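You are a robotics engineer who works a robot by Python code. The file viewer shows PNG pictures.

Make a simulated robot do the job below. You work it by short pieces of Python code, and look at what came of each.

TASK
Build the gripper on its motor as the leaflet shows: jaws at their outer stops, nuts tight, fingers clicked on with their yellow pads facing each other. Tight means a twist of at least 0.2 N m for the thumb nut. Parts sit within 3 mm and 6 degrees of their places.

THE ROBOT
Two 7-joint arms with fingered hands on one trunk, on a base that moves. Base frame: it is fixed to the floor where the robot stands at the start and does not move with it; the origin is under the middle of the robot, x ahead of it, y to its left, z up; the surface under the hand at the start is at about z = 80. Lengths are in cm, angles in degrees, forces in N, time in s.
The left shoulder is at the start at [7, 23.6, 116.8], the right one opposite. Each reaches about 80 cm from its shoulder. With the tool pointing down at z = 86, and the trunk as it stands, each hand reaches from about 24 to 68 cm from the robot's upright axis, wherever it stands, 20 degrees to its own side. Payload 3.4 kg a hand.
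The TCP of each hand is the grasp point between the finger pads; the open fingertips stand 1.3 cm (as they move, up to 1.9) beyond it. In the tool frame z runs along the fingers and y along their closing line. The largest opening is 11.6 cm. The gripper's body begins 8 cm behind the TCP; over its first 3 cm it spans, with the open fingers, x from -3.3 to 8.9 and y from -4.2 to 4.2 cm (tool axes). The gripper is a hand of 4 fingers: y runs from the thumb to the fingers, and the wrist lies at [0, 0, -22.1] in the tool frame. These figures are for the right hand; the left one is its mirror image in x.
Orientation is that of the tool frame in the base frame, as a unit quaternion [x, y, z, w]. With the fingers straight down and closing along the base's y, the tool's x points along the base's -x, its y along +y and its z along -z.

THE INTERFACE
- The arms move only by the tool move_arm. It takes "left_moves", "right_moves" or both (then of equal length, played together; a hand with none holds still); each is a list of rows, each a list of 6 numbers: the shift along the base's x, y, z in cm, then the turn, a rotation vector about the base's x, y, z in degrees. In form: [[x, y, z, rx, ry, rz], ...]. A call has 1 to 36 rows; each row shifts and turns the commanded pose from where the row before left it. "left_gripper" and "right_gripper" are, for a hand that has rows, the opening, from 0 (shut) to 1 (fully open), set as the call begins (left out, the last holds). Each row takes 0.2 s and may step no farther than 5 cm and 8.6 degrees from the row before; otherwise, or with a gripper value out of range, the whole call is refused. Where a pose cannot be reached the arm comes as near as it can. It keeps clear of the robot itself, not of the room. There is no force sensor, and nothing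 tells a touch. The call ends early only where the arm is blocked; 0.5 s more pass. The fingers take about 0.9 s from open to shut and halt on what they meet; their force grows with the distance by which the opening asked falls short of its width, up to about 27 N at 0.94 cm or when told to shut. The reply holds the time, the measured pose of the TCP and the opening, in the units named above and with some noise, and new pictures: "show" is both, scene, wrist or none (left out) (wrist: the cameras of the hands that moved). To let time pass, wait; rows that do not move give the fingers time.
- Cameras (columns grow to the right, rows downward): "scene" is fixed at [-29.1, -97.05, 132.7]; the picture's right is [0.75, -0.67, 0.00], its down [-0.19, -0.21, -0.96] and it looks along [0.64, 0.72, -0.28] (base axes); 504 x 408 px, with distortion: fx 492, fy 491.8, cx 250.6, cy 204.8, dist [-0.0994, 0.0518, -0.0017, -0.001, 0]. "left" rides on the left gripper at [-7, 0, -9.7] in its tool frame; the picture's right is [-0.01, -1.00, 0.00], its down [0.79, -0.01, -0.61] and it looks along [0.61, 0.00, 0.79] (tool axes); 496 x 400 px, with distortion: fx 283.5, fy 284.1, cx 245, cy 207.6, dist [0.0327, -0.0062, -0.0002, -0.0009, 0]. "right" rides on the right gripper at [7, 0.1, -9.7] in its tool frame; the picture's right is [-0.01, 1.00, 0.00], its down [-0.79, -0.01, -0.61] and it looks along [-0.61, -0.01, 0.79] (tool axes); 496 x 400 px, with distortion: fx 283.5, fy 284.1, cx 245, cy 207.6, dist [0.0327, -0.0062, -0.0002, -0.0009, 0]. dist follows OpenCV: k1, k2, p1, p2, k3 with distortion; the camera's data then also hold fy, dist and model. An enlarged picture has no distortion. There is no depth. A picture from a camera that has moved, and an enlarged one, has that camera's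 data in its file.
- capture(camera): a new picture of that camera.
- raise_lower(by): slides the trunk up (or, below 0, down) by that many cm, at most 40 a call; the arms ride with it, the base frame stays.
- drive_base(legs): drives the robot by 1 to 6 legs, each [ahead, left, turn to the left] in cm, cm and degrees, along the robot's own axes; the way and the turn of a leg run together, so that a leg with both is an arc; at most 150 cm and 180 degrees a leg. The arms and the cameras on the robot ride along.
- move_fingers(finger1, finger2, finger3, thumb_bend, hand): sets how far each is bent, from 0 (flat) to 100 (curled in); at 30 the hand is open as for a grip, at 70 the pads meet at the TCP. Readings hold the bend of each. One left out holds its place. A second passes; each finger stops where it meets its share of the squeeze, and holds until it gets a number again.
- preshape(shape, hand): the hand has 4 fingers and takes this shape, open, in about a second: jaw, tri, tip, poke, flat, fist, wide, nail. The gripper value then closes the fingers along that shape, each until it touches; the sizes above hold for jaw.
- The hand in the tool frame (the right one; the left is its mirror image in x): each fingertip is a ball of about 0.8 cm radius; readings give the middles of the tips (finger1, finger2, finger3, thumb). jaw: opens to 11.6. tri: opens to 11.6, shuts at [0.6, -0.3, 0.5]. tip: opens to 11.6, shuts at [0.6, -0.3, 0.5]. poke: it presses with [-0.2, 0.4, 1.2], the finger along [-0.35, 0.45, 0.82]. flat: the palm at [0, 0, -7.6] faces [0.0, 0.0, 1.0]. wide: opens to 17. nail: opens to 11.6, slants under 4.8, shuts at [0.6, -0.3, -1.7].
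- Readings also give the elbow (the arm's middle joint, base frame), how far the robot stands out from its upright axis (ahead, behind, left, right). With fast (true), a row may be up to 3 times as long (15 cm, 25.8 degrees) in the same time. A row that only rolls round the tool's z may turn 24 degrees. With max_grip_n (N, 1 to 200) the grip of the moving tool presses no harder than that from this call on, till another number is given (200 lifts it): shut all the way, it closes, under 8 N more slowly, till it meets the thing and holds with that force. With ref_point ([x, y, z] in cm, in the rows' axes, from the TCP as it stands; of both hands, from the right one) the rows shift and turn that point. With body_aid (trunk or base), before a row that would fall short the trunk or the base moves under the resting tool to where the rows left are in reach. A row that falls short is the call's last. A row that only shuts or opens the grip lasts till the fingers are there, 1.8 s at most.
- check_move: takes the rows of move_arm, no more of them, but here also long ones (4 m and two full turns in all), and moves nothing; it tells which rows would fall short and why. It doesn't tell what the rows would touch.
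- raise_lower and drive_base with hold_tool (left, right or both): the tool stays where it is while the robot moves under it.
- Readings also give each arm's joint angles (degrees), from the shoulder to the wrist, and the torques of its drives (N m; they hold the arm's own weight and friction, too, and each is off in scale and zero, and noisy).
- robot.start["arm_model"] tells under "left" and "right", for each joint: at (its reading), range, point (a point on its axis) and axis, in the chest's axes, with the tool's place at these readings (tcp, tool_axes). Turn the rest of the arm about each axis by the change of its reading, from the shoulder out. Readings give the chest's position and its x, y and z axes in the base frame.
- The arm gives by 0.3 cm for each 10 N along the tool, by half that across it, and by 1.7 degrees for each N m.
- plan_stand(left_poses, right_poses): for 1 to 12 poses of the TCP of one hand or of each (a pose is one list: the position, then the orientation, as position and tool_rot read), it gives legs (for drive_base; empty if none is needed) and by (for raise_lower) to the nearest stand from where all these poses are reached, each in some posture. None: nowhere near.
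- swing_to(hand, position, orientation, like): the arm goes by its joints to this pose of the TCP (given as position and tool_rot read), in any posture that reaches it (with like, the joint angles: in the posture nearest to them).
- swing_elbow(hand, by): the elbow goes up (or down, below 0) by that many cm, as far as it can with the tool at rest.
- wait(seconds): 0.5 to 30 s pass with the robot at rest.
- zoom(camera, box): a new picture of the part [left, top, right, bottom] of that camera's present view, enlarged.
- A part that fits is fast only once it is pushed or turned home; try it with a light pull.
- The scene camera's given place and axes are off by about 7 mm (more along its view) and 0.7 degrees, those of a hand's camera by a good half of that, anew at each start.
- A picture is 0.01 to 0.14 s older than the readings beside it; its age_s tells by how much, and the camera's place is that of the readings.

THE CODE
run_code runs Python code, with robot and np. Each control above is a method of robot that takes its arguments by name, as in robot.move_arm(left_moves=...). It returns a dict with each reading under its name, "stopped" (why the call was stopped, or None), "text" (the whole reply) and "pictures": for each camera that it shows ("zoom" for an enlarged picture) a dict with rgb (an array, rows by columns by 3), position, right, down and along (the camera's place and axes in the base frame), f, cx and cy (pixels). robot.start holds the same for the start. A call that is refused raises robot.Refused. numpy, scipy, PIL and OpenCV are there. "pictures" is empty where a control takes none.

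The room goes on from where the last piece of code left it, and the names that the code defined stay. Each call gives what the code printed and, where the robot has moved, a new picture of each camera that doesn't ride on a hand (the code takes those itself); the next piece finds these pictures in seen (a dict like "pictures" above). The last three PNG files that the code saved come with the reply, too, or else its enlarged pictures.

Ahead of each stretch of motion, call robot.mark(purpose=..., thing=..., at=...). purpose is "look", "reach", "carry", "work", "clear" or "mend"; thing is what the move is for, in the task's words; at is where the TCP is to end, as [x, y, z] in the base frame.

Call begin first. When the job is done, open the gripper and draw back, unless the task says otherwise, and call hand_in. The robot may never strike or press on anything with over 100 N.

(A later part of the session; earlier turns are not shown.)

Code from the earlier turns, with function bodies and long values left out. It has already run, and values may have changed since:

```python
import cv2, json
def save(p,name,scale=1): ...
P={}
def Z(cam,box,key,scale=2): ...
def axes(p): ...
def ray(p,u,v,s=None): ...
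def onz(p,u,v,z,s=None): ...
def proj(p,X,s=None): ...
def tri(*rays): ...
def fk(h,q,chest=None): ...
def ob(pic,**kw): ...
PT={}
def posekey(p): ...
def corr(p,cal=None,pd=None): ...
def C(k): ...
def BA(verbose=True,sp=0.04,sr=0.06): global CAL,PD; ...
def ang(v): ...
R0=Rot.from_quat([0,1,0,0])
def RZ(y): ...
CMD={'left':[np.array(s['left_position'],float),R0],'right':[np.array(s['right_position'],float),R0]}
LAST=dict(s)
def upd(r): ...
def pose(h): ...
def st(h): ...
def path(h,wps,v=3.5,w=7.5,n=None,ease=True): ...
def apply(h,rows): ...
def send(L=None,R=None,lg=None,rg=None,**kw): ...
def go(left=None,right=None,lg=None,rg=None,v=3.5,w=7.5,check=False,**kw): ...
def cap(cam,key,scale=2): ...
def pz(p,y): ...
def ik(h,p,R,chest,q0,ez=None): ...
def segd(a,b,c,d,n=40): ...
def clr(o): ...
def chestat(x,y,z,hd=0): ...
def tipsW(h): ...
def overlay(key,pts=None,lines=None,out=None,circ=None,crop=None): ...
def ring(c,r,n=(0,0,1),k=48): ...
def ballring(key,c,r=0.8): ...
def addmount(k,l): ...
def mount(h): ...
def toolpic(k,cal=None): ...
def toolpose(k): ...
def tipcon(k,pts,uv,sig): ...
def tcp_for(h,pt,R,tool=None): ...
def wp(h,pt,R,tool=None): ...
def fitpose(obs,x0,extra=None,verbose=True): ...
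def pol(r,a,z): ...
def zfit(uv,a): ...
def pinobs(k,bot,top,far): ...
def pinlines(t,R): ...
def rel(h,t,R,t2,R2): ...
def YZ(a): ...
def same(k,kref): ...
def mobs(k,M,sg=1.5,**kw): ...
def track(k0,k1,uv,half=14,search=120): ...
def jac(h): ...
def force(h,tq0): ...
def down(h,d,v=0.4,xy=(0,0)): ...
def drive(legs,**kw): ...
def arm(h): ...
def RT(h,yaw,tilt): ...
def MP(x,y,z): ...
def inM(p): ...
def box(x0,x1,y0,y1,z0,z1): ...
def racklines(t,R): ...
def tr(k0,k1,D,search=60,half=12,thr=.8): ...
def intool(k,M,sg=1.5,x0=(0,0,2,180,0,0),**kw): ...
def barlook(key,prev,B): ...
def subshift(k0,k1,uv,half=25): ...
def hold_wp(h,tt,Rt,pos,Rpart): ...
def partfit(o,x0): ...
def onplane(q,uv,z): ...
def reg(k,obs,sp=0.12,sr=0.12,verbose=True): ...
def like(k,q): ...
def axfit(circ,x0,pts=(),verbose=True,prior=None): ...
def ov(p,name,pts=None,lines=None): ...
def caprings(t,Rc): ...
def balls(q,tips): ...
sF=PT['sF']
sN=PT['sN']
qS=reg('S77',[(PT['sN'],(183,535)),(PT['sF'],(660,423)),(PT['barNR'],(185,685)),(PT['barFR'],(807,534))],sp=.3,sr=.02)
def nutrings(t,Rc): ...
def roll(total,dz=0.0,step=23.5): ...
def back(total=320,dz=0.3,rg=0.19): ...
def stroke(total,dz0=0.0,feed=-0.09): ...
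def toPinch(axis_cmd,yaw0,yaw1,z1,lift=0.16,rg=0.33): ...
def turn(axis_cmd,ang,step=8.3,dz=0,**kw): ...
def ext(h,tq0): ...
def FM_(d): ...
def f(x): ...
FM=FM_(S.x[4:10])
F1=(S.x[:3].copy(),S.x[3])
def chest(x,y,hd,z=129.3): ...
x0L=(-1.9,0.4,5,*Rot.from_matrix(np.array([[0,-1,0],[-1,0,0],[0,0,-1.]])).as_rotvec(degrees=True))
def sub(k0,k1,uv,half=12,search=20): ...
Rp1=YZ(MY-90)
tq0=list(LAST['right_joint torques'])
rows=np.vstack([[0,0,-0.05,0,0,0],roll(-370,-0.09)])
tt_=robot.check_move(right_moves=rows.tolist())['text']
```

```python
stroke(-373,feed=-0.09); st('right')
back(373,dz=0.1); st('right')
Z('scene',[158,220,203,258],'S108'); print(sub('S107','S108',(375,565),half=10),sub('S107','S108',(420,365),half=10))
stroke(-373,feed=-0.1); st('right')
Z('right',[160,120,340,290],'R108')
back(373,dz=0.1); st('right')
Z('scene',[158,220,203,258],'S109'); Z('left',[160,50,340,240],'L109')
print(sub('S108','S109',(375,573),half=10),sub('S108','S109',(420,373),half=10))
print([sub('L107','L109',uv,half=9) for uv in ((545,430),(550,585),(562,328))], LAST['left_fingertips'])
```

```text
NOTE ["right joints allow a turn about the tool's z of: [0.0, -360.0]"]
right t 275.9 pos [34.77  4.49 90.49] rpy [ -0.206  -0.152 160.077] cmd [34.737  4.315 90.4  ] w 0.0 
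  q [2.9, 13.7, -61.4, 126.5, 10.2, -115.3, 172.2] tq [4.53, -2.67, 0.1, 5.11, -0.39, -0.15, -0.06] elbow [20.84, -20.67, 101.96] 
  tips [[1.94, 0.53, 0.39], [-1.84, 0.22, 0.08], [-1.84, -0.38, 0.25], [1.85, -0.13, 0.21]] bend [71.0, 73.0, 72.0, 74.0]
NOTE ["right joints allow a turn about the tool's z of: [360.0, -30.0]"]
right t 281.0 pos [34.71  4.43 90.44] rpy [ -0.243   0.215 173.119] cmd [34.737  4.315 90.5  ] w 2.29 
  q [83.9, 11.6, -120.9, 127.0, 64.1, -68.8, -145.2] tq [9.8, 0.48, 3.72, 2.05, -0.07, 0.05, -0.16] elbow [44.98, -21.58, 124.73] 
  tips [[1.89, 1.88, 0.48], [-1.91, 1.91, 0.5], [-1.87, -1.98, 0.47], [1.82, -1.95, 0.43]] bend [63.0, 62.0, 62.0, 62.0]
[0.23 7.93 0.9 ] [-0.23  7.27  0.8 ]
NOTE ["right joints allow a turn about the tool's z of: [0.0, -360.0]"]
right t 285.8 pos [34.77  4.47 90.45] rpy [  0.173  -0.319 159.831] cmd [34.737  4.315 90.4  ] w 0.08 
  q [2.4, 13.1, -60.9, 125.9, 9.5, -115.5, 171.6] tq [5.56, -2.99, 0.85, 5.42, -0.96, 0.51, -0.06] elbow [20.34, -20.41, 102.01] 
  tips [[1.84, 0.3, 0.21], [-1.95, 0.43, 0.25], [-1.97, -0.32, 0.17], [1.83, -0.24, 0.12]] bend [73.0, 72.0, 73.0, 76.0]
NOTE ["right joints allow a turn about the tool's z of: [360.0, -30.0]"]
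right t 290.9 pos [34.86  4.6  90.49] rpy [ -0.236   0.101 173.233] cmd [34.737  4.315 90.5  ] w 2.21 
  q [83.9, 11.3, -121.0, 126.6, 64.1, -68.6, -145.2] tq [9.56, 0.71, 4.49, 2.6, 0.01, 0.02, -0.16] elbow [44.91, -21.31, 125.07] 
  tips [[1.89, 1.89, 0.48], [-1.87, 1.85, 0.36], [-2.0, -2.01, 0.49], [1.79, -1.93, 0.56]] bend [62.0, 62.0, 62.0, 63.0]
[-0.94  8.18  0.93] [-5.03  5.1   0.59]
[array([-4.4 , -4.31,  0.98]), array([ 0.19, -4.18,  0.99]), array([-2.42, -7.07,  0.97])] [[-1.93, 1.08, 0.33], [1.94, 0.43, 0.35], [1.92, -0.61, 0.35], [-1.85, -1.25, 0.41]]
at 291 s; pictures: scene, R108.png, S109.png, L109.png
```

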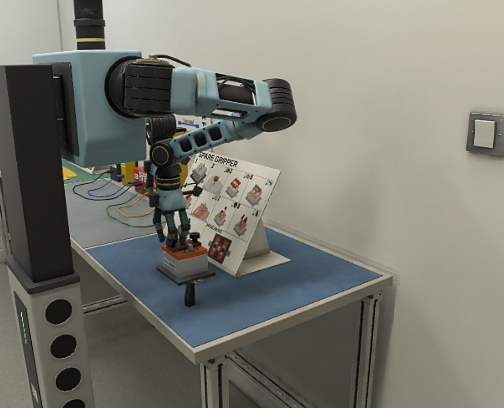

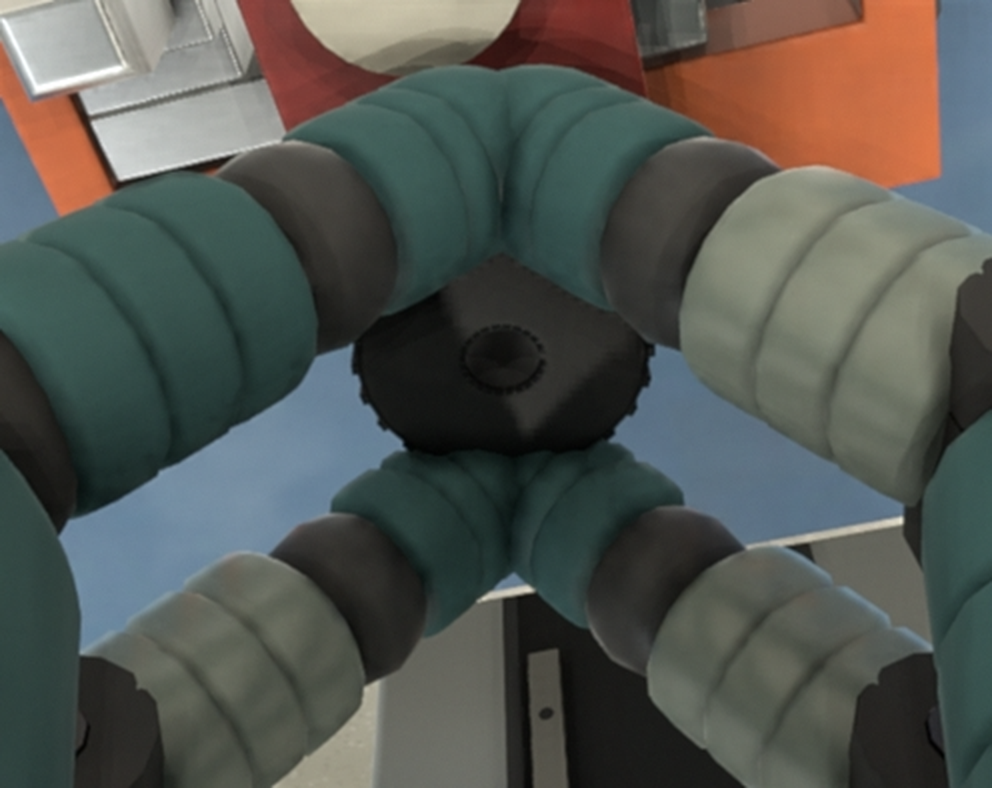

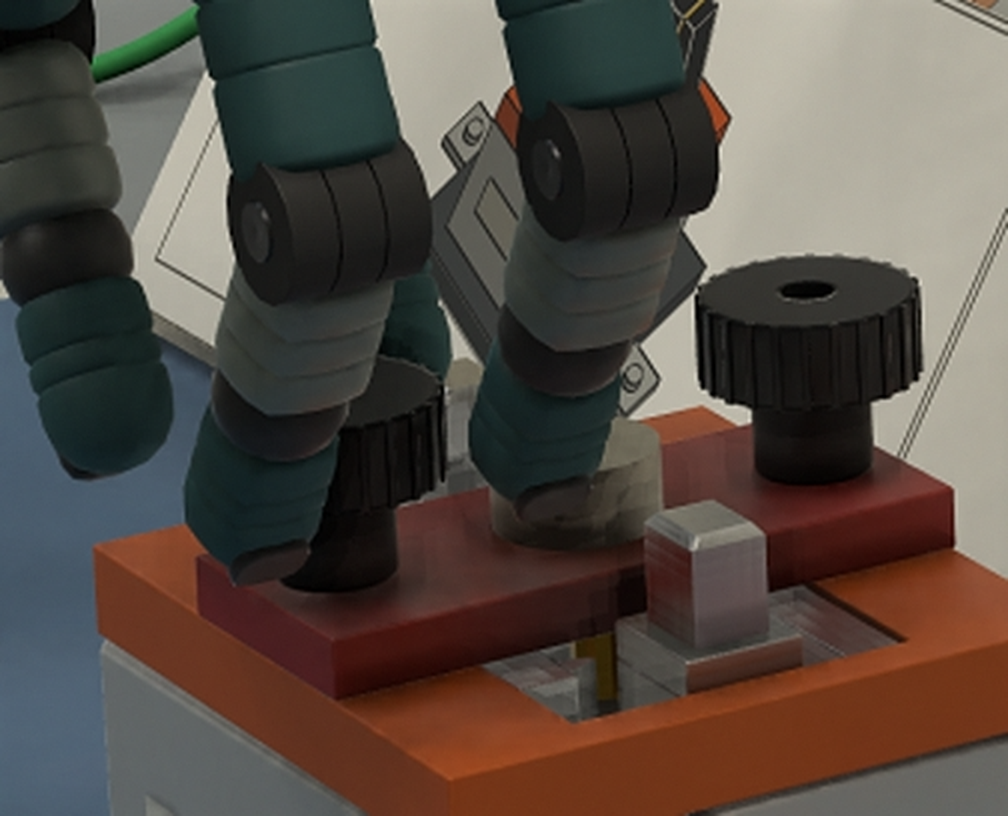

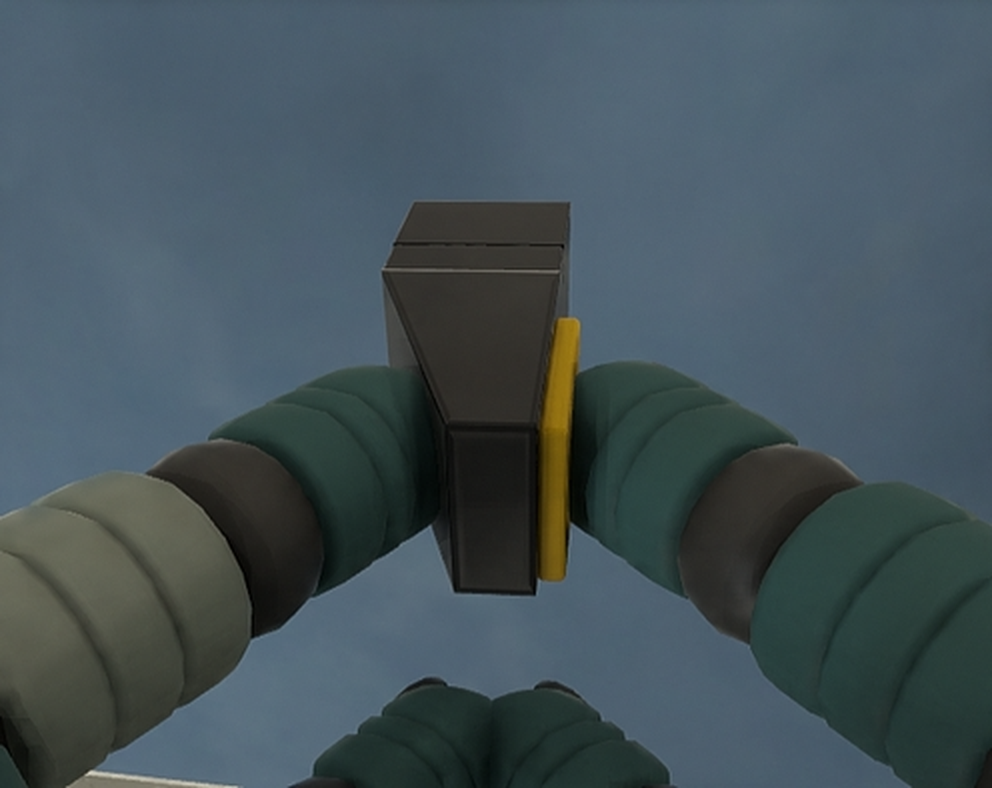

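```python
stroke(-350,dz0=0.04,feed=-0.07); st('right')
Z('right',[160,120,340,290],'R110'); Z('scene',[158,220,203,258],'S110')
```

```text
NOTE ["right joints allow a turn about the tool's z of: [20.0, -360.0]"]
right t 296.1 pos [34.83  4.55 90.53] rpy [  -0.124   -0.34  -176.906] cmd [34.737  4.315 90.47 ] w 0.01 
  q [9.8, 16.7, -66.2, 126.6, 17.4, -114.0, 156.4] tq [5.68, -2.29, 1.91, 6.62, -0.68, -0.3, -0.11] elbow [23.76, -22.13, 102.54] 
  tips [[1.95, 0.64, 0.36], [-1.94, 0.38, 0.32], [-1.84, -0.18, 0.23], [1.92, 0.02, 0.17]] bend [71.0, 72.0, 73.0, 71.0]
at 296 s; pictures: scene, R110.png, S110.png
```

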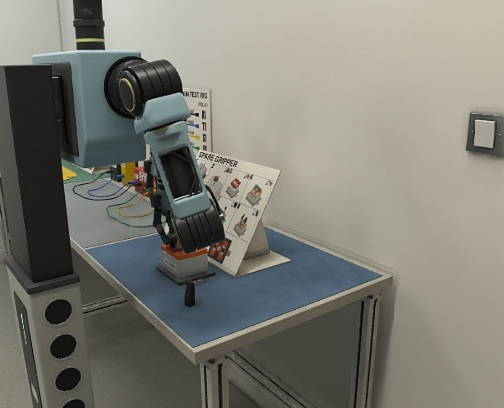

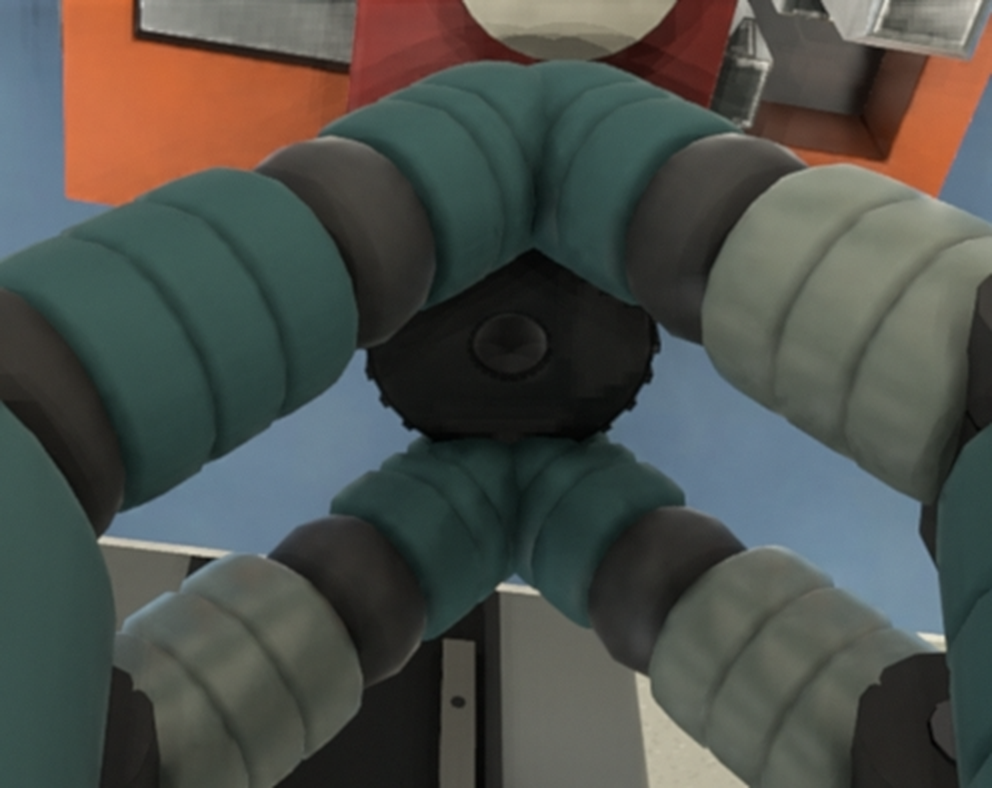

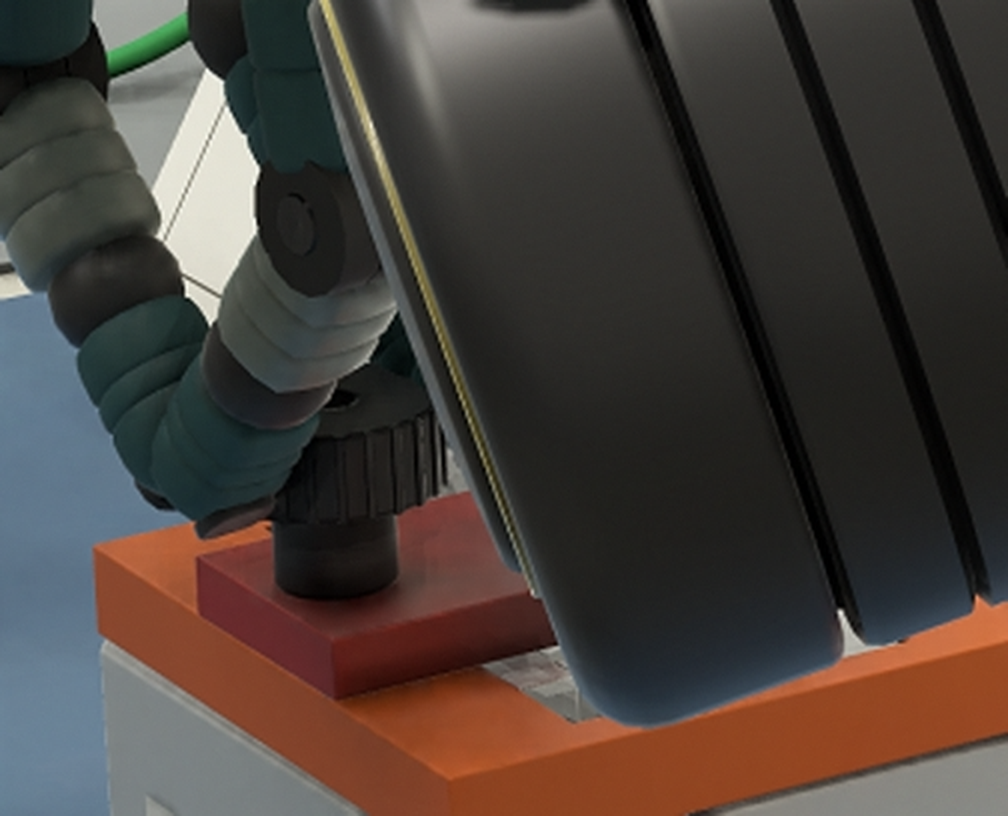

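```python
def edgeline(k,cols,v0,v1,sign):
    im=cv2.resize(P[k]['rgb'],None,fx=2,fy=2,interpolation=cv2.INTER_CUBIC).astype(float)[:,:,0]; out=[]
    for u in cols:
        c=im[v0:v1,u-2:u+3].mean(1); g=sign*np.gradient(c); i=g.argmax(); out.append((u,v0+i+.5*(g[i-1]-g[i+1])/(g[i-1]-2*g[i]+g[i+1])))
    return out
qq=like('S110',qS)
def botz(k,cols,v0,v1,ax):
    e=edgeline(k,cols,v0,v1,1); q_=like(k,qS); zs=[]
    for u,v in e:
        o,d=ray(q_,u,v); a=d[:2]@d[:2]; b=2*(o[:2]-ax[:2])@d[:2]; c=(o[:2]-ax[:2])@(o[:2]-ax[:2])-0.72**2; s_=(-b-np.sqrt(b*b-4*a*c))/2/a; zs.append((o+s_*d)[2])
    return np.round(zs,3)
print('nut1',botz('S109',range(790,845,10),470,495,sF))
for k,a,b in (('S107',560,582),('S108',570,595),('S109',578,600),('S110',585,612)): print(k,botz(k,range(325,370,10),a,b,sN))
```

```text
nut1 [87.9   87.908 87.91  87.907 87.912 87.913]
S107 [88.206 88.204 88.178 88.191 88.158]
S108 [88.099 88.106 88.113 88.106 88.119]
S109 [88.018 88.015 88.012 88.015 88.013]
S110 [87.908 87.908 87.914 87.916 87.924]
at 296 s; pictures: none, as the robot has not moved
```

```python
AXN=np.array([34.72,4.26])
toPinch(AXN,-177,-108,90.44,lift=0.12,rg=0.31)
st('right'); Z('right',[160,80,340,240],'R111'); addmount('R111',LAST); Z('scene',[158,220,203,258],'S111')
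```

```text
NOTE ["right joints allow a turn about the tool's z of: [90.0, -320.0]"]
right t 299.1 pos [34.23  2.7  90.53] rpy [  -0.253    0.042 -107.979] cmd [34.133  2.453 90.44 ] w 3.67 
  q [27.5, 26.2, -79.5, 130.1, 33.2, -106.2, 103.2] tq [6.3, -0.47, 2.06, 4.87, 0.01, 0.04, -0.14] elbow [29.88, -26.91, 106.61] 
  tips [[1.91, 2.54, 0.51], [-1.91, 2.66, 0.36], [-1.91, -2.57, 0.53], [1.91, -2.59, 0.51]] bend [58.0, 57.0, 57.0, 57.0]
at 299 s; pictures: scene, R111.png, S111.png
```

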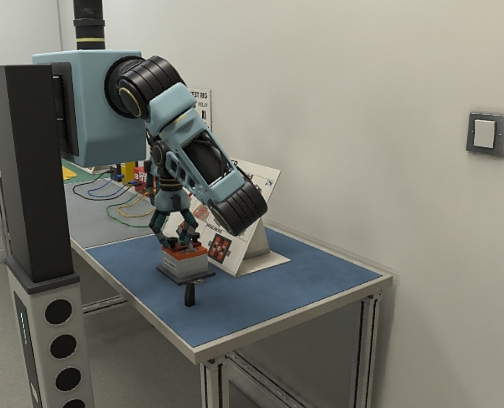

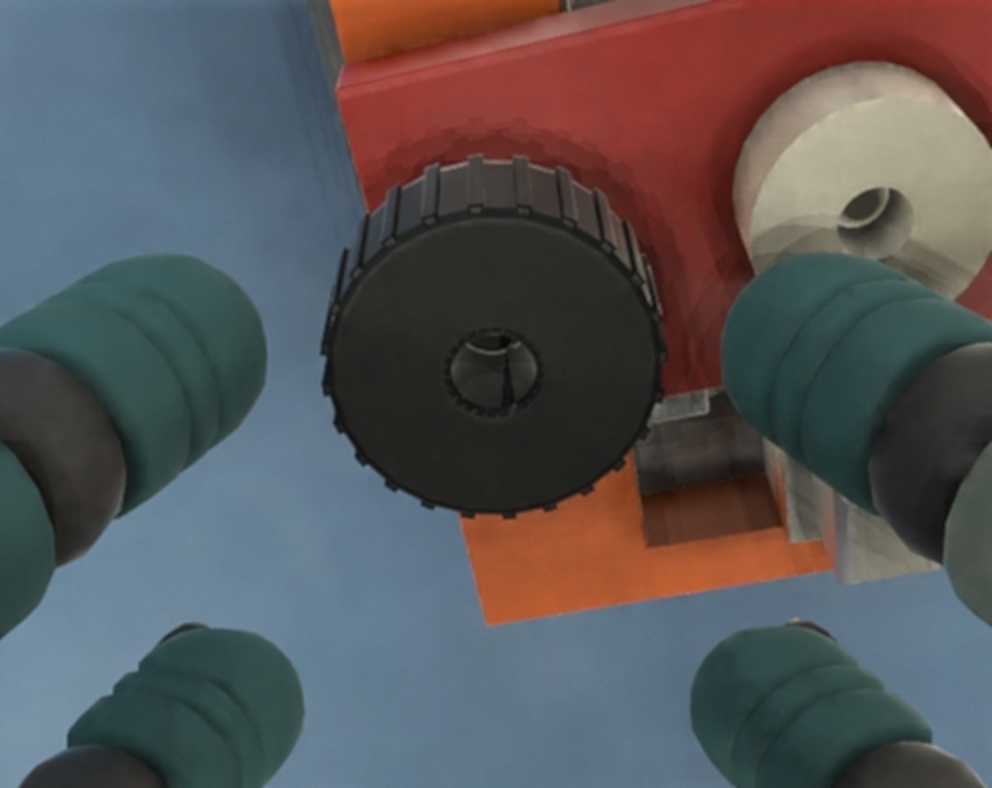

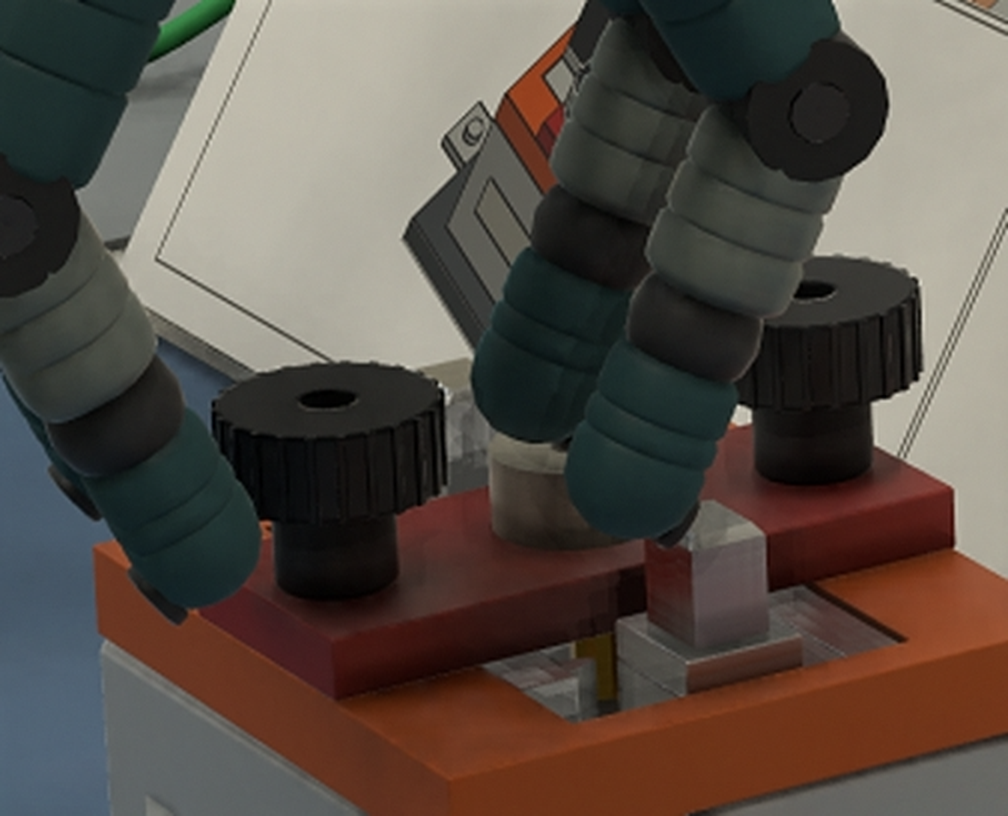

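```python
q=toolpic('R111'); c=onz(q,494,372,0.25); print(c,np.linalg.norm(onz(q,329,365,.25)-onz(q,660,365,.25)))
p,R=pose('right'); AX3=(CMD['right'][0]+R.apply([c[0],c[1],0]))[:2]; print(AX3)
send(R=[[0,0,0,0,0,0]],rg=0); upd(robot.wait(seconds=0.5)); st('right'); tq0=list(LAST['right_joint torques'])
Z('right',[160,80,340,240],'R112')
turn(AX3,-45); st('right'); print(ext('right',tq0))
Z('right',[160,80,340,240],'R113')
```

```text
[ 1.851 -0.037  0.25 ] 2.5967961157861583
[34.669  4.225]
NOTE ["right joints allow a turn about the tool's z of: [90.0, -320.0]"]
right t 301.1 pos [34.35  2.78 90.5 ] rpy [  -0.253    0.042 -107.979] cmd [34.133  2.453 90.44 ] w 1.59 
  q [27.4, 26.2, -79.5, 130.0, 33.2, -106.2, 103.2] tq [5.97, -1.52, 1.99, 5.29, -0.12, 0.06, -0.09] elbow [29.76, -26.9, 106.69] 
  tips [[1.89, 1.69, 0.45], [-1.91, 0.65, 0.34], [-1.87, -0.34, 0.26], [1.84, -1.81, 0.36]] bend [64.0, 71.0, 72.0, 62.0]
NOTE ["right joints allow a turn about the tool's z of: [40.0, -360.0]"]
right t 302.9 pos [33.11  3.64 90.55] rpy [  -0.307    0.192 -152.929] cmd [33.037  3.351 90.44 ] w 1.58 
  q [14.5, 22.0, -72.1, 130.0, 22.1, -111.5, 139.8] tq [5.01, -2.11, 1.0, 5.48, 0.0, -0.25, -0.07] elbow [25.24, -24.55, 104.11] 
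  tips [[1.89, 1.69, 0.45], [-1.91, 0.65, 0.34], [-1.87, -0.34, 0.26], [1.84, -1.75, 0.32]] bend [64.0, 71.0, 73.0, 62.0]
[-0.96 -0.59 -0.99  0.19  0.12 -0.31  0.02]
at 303 s; pictures: scene, R112.png, R113.png
```

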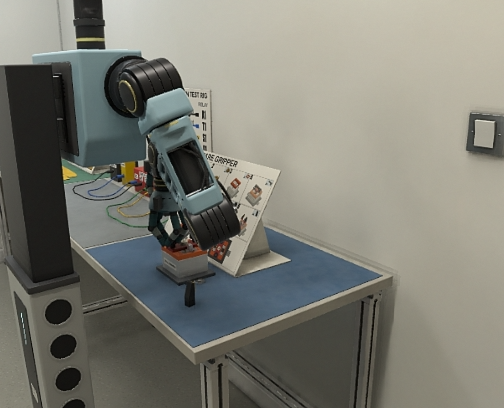

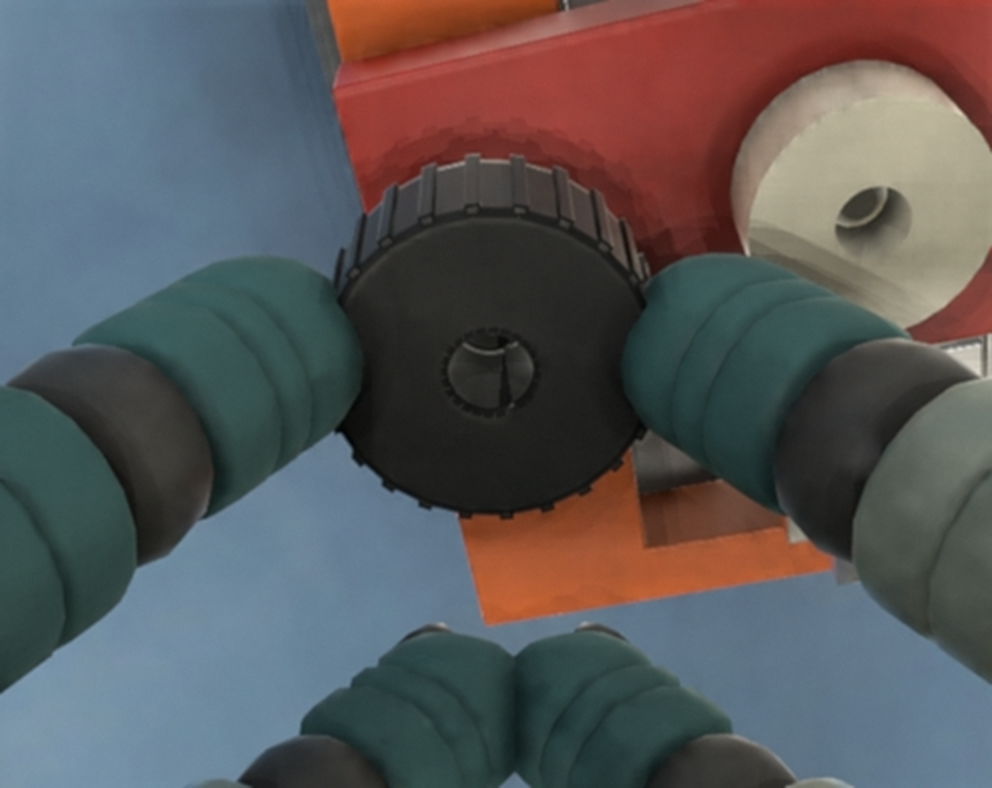

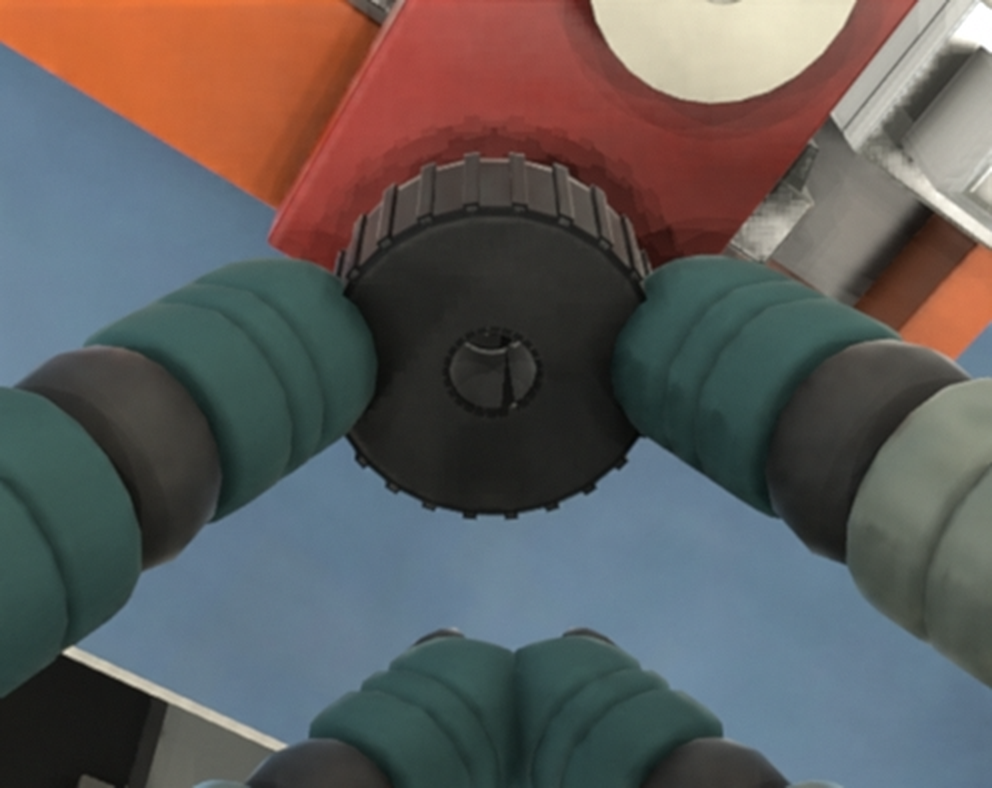

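```python
turn(AX3,-36); st('right'); print(ext('right',tq0))
upd(robot.wait(seconds=0.5)); print(LAST['right_joint torques'])
Z('right',[160,80,340,240],'R114')
```

```text
NOTE ["right joints allow a turn about the tool's z of: [10.0, -360.0]"]
right t 304.6 pos [32.85  4.6  90.52] rpy [  0.      0.    171.167] cmd [32.835  4.478 90.44 ] w 1.58 
  q [3.8, 15.6, -65.7, 128.5, 10.9, -115.2, 165.8] tq [2.55, -1.87, 0.03, 5.41, 0.09, -0.31, -0.11] elbow [20.68, -21.35, 102.32] 
  tips [[1.89, 1.69, 0.45], [-1.91, 0.65, 0.34], [-1.87, -0.34, 0.26], [1.84, -1.75, 0.32]] bend [64.0, 71.0, 73.0, 62.0]
[-3.42 -0.35 -1.96  0.12  0.21 -0.37 -0.02]
[2.93, -1.37, -0.37, 5.47, 0.14, -0.36, -0.06]
at 305 s; pictures: scene, R114.png
```

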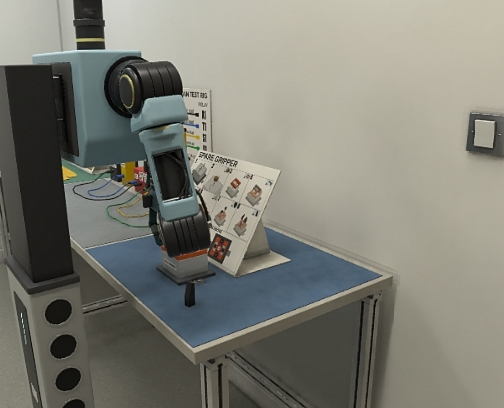

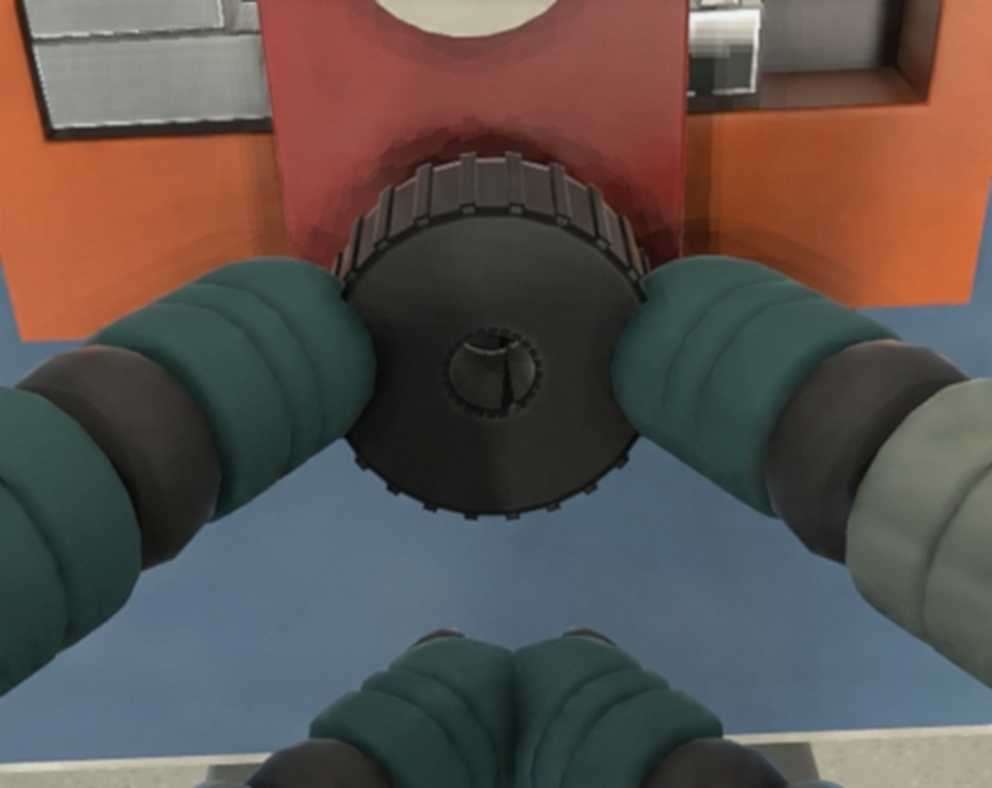

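```python
send(R=[[0,0,0.04,0,0,0],[0,0,0.04,0,0,0]],rg=0.31)
turn(AX3,85,dz=-0.06); st('right')
Z('right',[160,80,340,240],'R115'); q=toolpic('R115'); u=tr('R111','R115',dict(c=(494,372)),half=24,thr=.4); print(u)
c=onz(q,*u['c'],0.27); print(c)
if abs(c[0]-1.9)<0.2 and abs(c[1])<0.25:
    p,R=pose('right'); AX4=(CMD['right'][0]+R.apply([c[0],c[1],0]))[:2]; print(AX4)
    send(R=[[0,0,0,0,0,0]],rg=0); upd(robot.wait(seconds=0.5)); st('right'); tq0=list(LAST['right_joint torques'])
    Z('right',[160,80,340,240],'R116')
    turn(AX4,-45); st('right'); print(ext('right',tq0))
    Z('right',[160,80,340,240],'R117')
```

```text
NOTE ["right joints allow a turn about the tool's z of: [10.0, -360.0]"]
NOTE ["right joints allow a turn about the tool's z of: [100.0, -320.0]"]
right t 309.6 pos [34.35  2.53 90.57] rpy [  -0.231   -0.11  -103.968] cmd [34.258  2.42  90.46 ] w 3.58 
  q [26.5, 26.3, -78.6, 130.0, 32.7, -106.6, 98.4] tq [6.6, -0.11, 2.21, 5.14, 0.08, 0.02, -0.11] elbow [29.64, -27.01, 106.24] 
  tips [[1.88, 2.5, 0.4], [-1.88, 2.53, 0.43], [-1.87, -2.48, 0.36], [1.92, -2.55, 0.52]] bend [57.0, 58.0, 58.0, 58.0]
{'c': (np.float64(492.0), np.float64(354.0))}
[ 1.996 -0.052  0.27 ]
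[34.689  4.37 ]
NOTE ["right joints allow a turn about the tool's z of: [100.0, -320.0]"]
right t 311.6 pos [34.32  2.55 90.56] rpy [  -0.161   -0.02  -104.129] cmd [34.258  2.42  90.46 ] w 1.53 
  q [26.4, 26.3, -78.6, 130.0, 32.6, -106.6, 98.5] tq [5.61, -0.81, 1.6, 5.02, 0.11, 0.07, -0.11] elbow [29.74, -26.89, 106.45] 
  tips [[1.93, 1.97, 0.46], [-1.96, 0.47, 0.52], [-1.88, -1.03, 0.36], [1.9, -1.96, 0.47]] bend [62.0, 71.0, 69.0, 62.0]
NOTE ["right joints allow a turn about the tool's z of: [80.0, -360.0]"]
right t 313.6 pos [33.17  3.47 90.46] rpy [  -0.252   -0.049 -148.896] cmd [33.005  3.296 90.46 ] w 1.55 
  q [13.9, 21.8, -71.7, 129.9, 21.6, -111.9, 135.2] tq [3.84, -2.21, 0.03, 6.19, 0.46, 0.39, 0.07] elbow [25.23, -24.61, 103.45] 
  tips [[1.86, 1.71, 0.34], [-1.95, 0.3, 0.49], [-1.8, -0.61, 0.39], [1.84, -1.75, 0.28]] bend [64.0, 72.0, 71.0, 62.0]
[-1.77 -1.4  -1.57  1.17  0.35  0.32  0.18]
at 314 s; pictures: scene, R115.png, R116.png, R117.png
```

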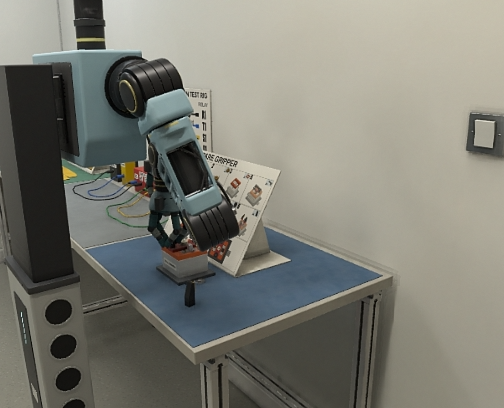

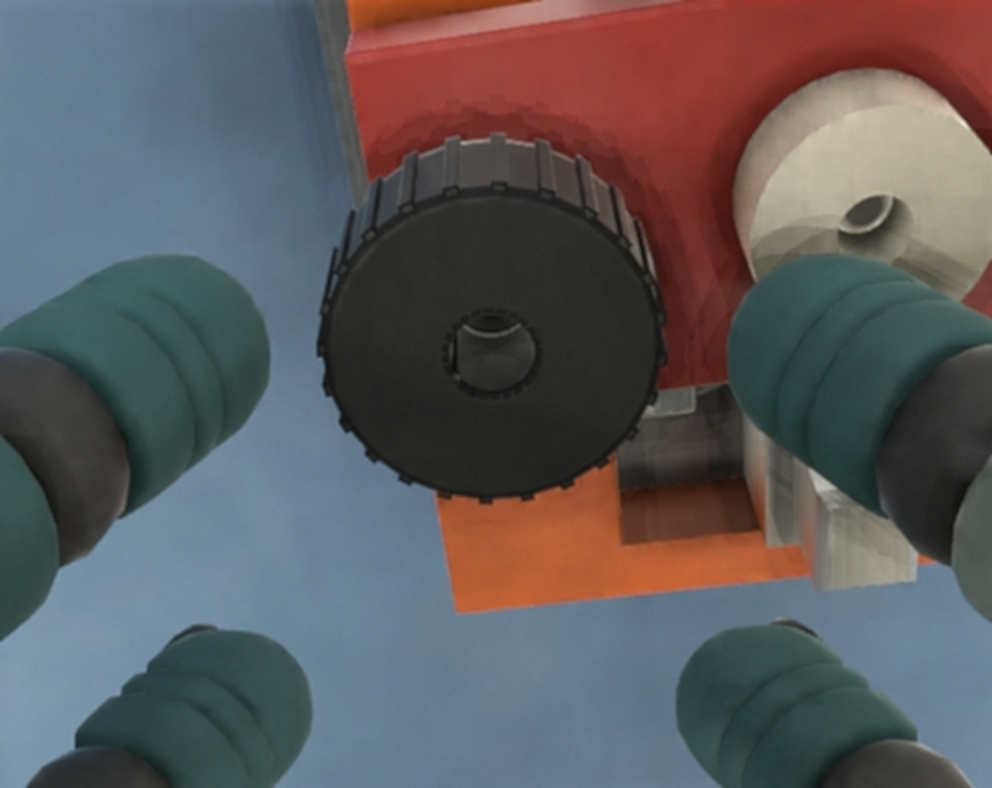

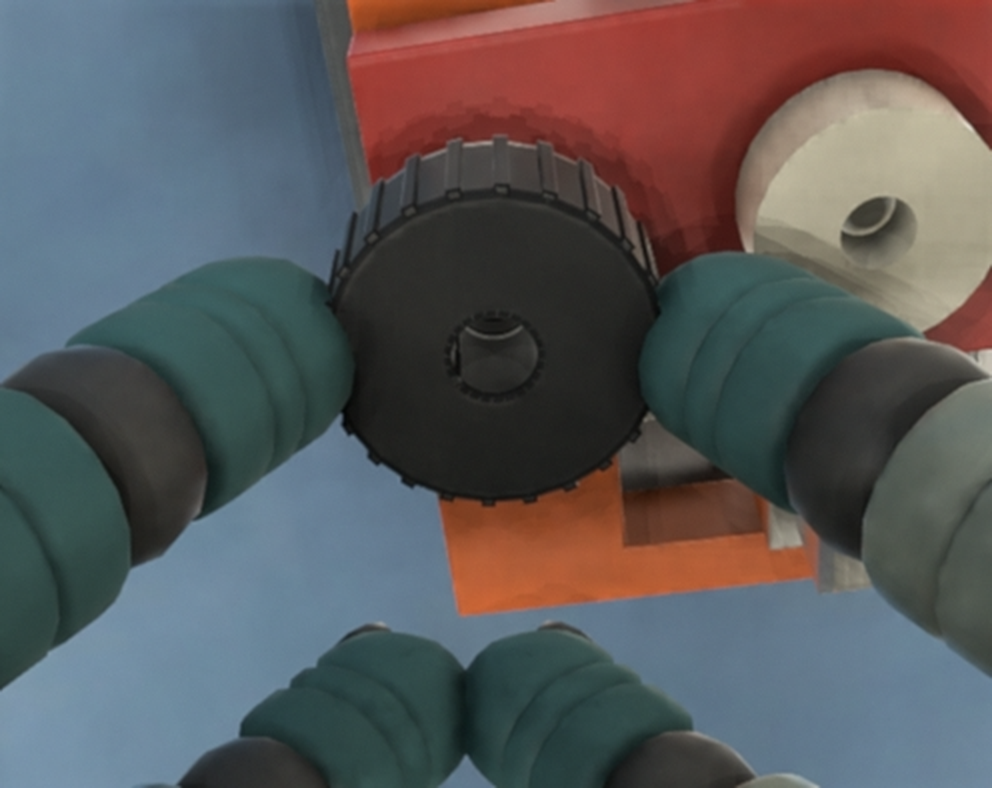

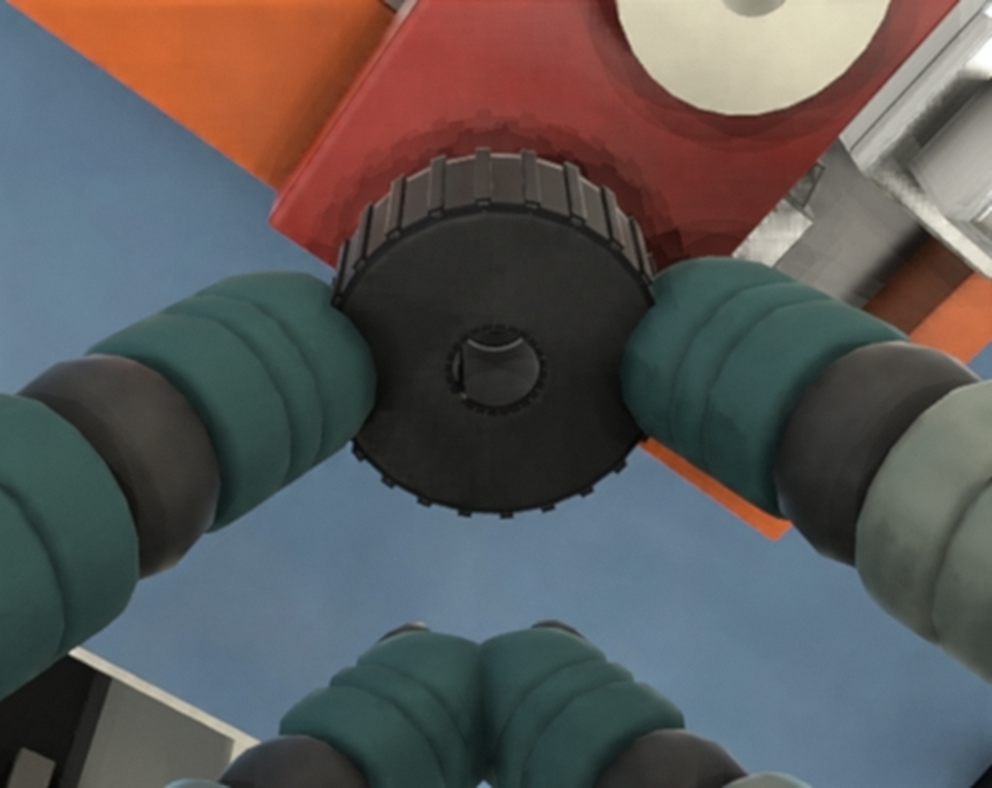

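```python
turn(AX4,-36,step=6.5); st('right'); T=[LAST['right_joint torques']]
for i in range(2): upd(robot.wait(seconds=0.5)); T.append(LAST['right_joint torques'])
print(np.array(T))
Z('right',[160,80,340,240],'R118'); Z('left',[160,50,340,240],'L118')
```

```text
NOTE ["right joints allow a turn about the tool's z of: [10.0, -360.0]"]
right t 315.6 pos [32.89  4.46 90.43] rpy [ -0.11   -0.119 175.758] cmd [32.695  4.491 90.46 ] w 1.5 
  q [5.0, 16.3, -66.6, 128.6, 12.2, -114.8, 162.5] tq [2.46, -3.19, -0.17, 6.52, 0.23, 0.39, 0.29] elbow [21.42, -21.56, 102.39] 
  tips [[1.96, 1.78, 0.44], [-1.95, 0.3, 0.49], [-1.8, -0.61, 0.39], [1.79, -1.7, 0.26]] bend [64.0, 72.0, 71.0, 62.0]
[[ 2.46 -3.19 -0.17  6.52  0.23  0.39  0.29]
 [ 3.02 -3.38 -0.13  6.32  0.26  0.32  0.26]
 [ 3.07 -3.59 -0.52  6.42  0.3   0.34  0.25]]
at 317 s; pictures: scene, R118.png, L118.png
```

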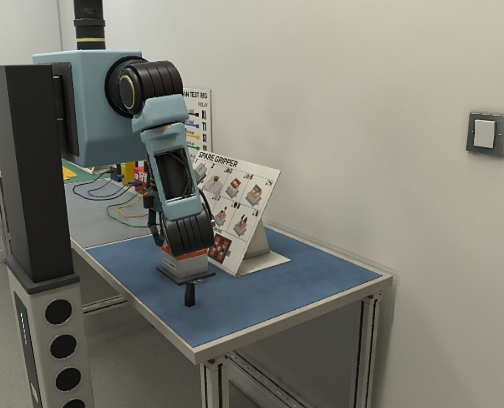

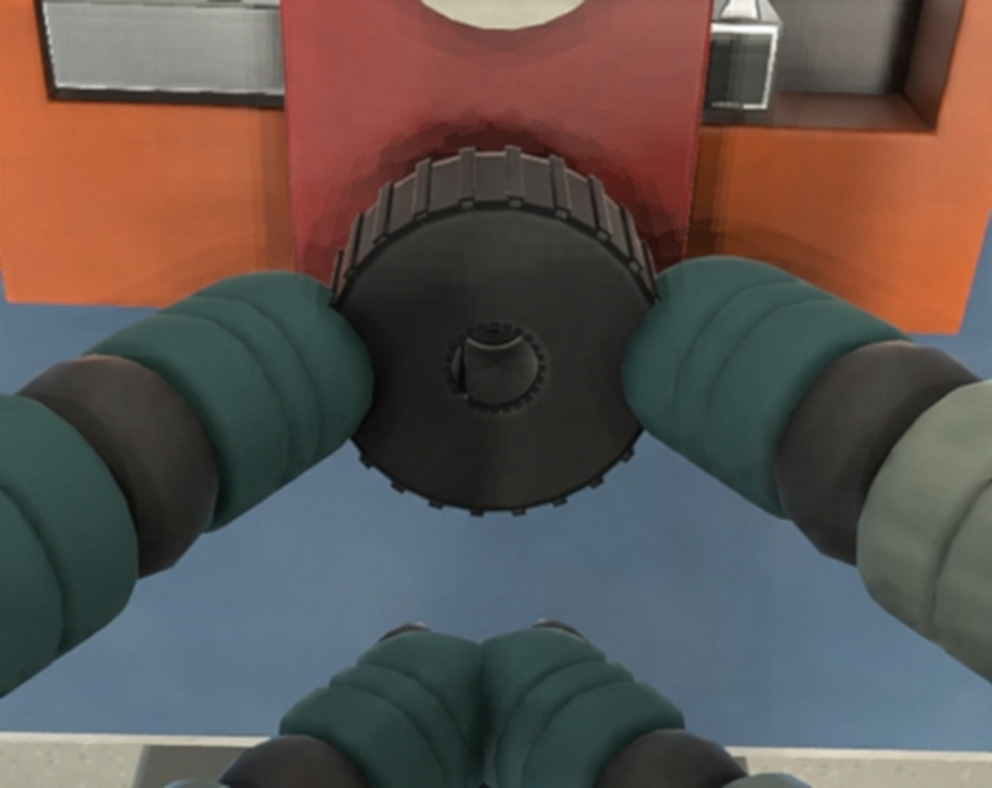

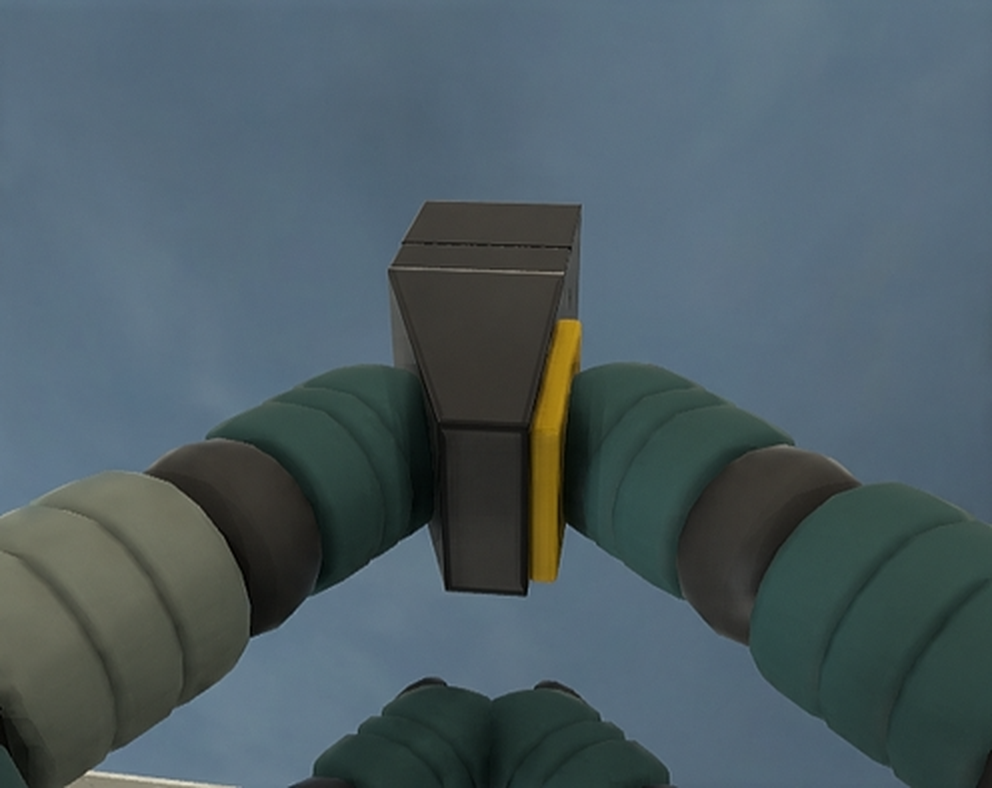

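```python
tF,RF=intool('L118',FM,x0=x0L,bBL=(426,201),bFL=(581,205),sBL=(402,242),sFL=(571,248),mBL=(389,267),mFL=(565,272),tBL=(440,422),tFL=(531,425),tBR=(445,592),tFR=(528,597))
print(tF,RF.as_matrix().round(3))
p1=PT['p1']
pk,Rk=hold_wp('left',tF,RF,[p1[0],p1[1],89.9],Rp1); print(pk,(Rk*R0.inv()).as_euler('xyz',degrees=True),CMD['left'][0])
f1b,f1y=F1; d1=YZ(f1y).apply([1,0,0]); pin1=np.array([*(f1b+0.32*d1)[:2],79.93+5.57-1.35]); R1=RZ(f1y-180)
c=CMD['right'][0]
wr=[(c+[-0.3,-0.6,2.2],CMD['right'][1]),(np.array([29,-5,93.]),RZ(-178)),wp('right',pin1+[0,0,6],R1),wp('right',pin1+[0,0,3.6],R1)]
wl=[((CMD['left'][0]+pk)/2+[0,0,0.9],Rk),(pk+[0.1,0.9,0.9],Rk),(pk,Rk)]
print(pin1); tt_=go(left=wl,right=wr,check=True,v=2.5)
```

```text
rms 0.46 sd [0.016 0.01  0.048 0.348 0.398 0.259]
[-2.003 -0.215  4.847] [[-0.031 -1.     0.005]
 [-0.99   0.031  0.136]
 [-0.136 -0.    -0.991]]
[36.564  7.368 95.029] [ 7.81   0.259 -7.74 ] [42.233 21.097 96.117]
[ 28.497 -11.911  84.15 ]
11 rows: right hand would fall short: row 2, 5, 6, 7, 8 (row 2: joint 6, 7 at its end (1 is at the shoulder); short by 0.8 cm and 0.0 degrees; the last pose is in reach with the trunk moved by 5.0 cm; with body_aid the robot looks for a place from which the rows are in reach)
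left fingertips at the last pose, as now bent (base frame): [[38.5, 8.1, 94.4], [34.6, 8.0, 94.4], [34.5, 7.0, 94.2], [38.2, 5.9, 94.2]]
right fingertips at the last pose, as now bent (base frame): [[28.7, -13.2, 87.9], [24.8, -12.2, 87.9], [24.7, -11.3, 87.9], [28.2, -9.6, 88.1]]
at 317 s; pictures: scene
```

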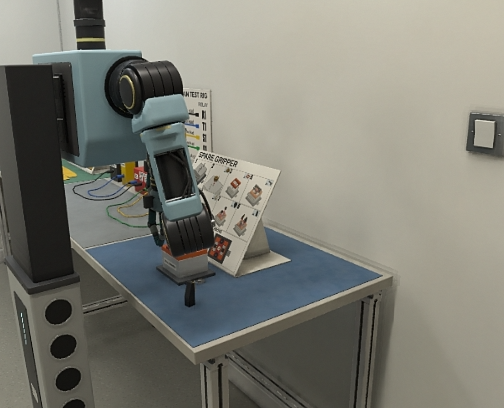

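```python
pre=np.array([[0,0,0.12,0,0,0],[0,0,0.2,0,0,2],[0,0,0.5,0,0,4],[0,0,0.8,0,0,6]],float)
save_=[CMD['right'][0].copy(),CMD['right'][1]]; apply('right',pre)
c=CMD['right'][0]
wr=[(c+[0.8,-1.2,1.5],RZ(-160)),(np.array([37,-8,95.5]),RZ(-120)),(np.array([45,-22,96.]),RZ(-62))]
Rr=path('right',wr,3.5,8); CMD['right']=save_
Rr=np.vstack([pre,Rr]); n=len(Rr)
Lr=path('left',wl,2.5,7.5,n=10); Lr=np.vstack([np.zeros((n-len(Lr),6)),Lr]); print(n)
print(robot.check_move(left_moves=Lr.tolist(),right_moves=Rr.tolist())['text'])
print(np.cumsum(Rr[:,:3],0)[[8,10,12,14]]+CMD['right'][0], np.cumsum(Lr[:,:3],0)[[8,10,12,14]]+CMD['left'][0])
```

```text
20
every row is in reach
left fingertips at the last pose, as now bent (base frame): [[38.5, 8.1, 94.5], [34.7, 8.0, 94.4], [34.5, 7.0, 94.3], [38.2, 5.9, 94.3]]
right fingertips at the last pose, as now bent (base frame): [[45.8, -19.3, 95.6], [46.3, -23.3, 95.7], [45.5, -23.8, 95.7], [42.7, -21.1, 95.8]]
[[ 35.03   -1.536  94.805]
 [ 36.467  -6.537  95.395]
 [ 38.134 -10.626  95.646]
 [ 40.068 -14.46   95.827]] [[42.233 21.097 96.117]
 [41.971 20.426 96.195]
 [40.722 17.342 96.417]
 [39.312 14.037 96.473]]
at 317 s; pictures: scene
```

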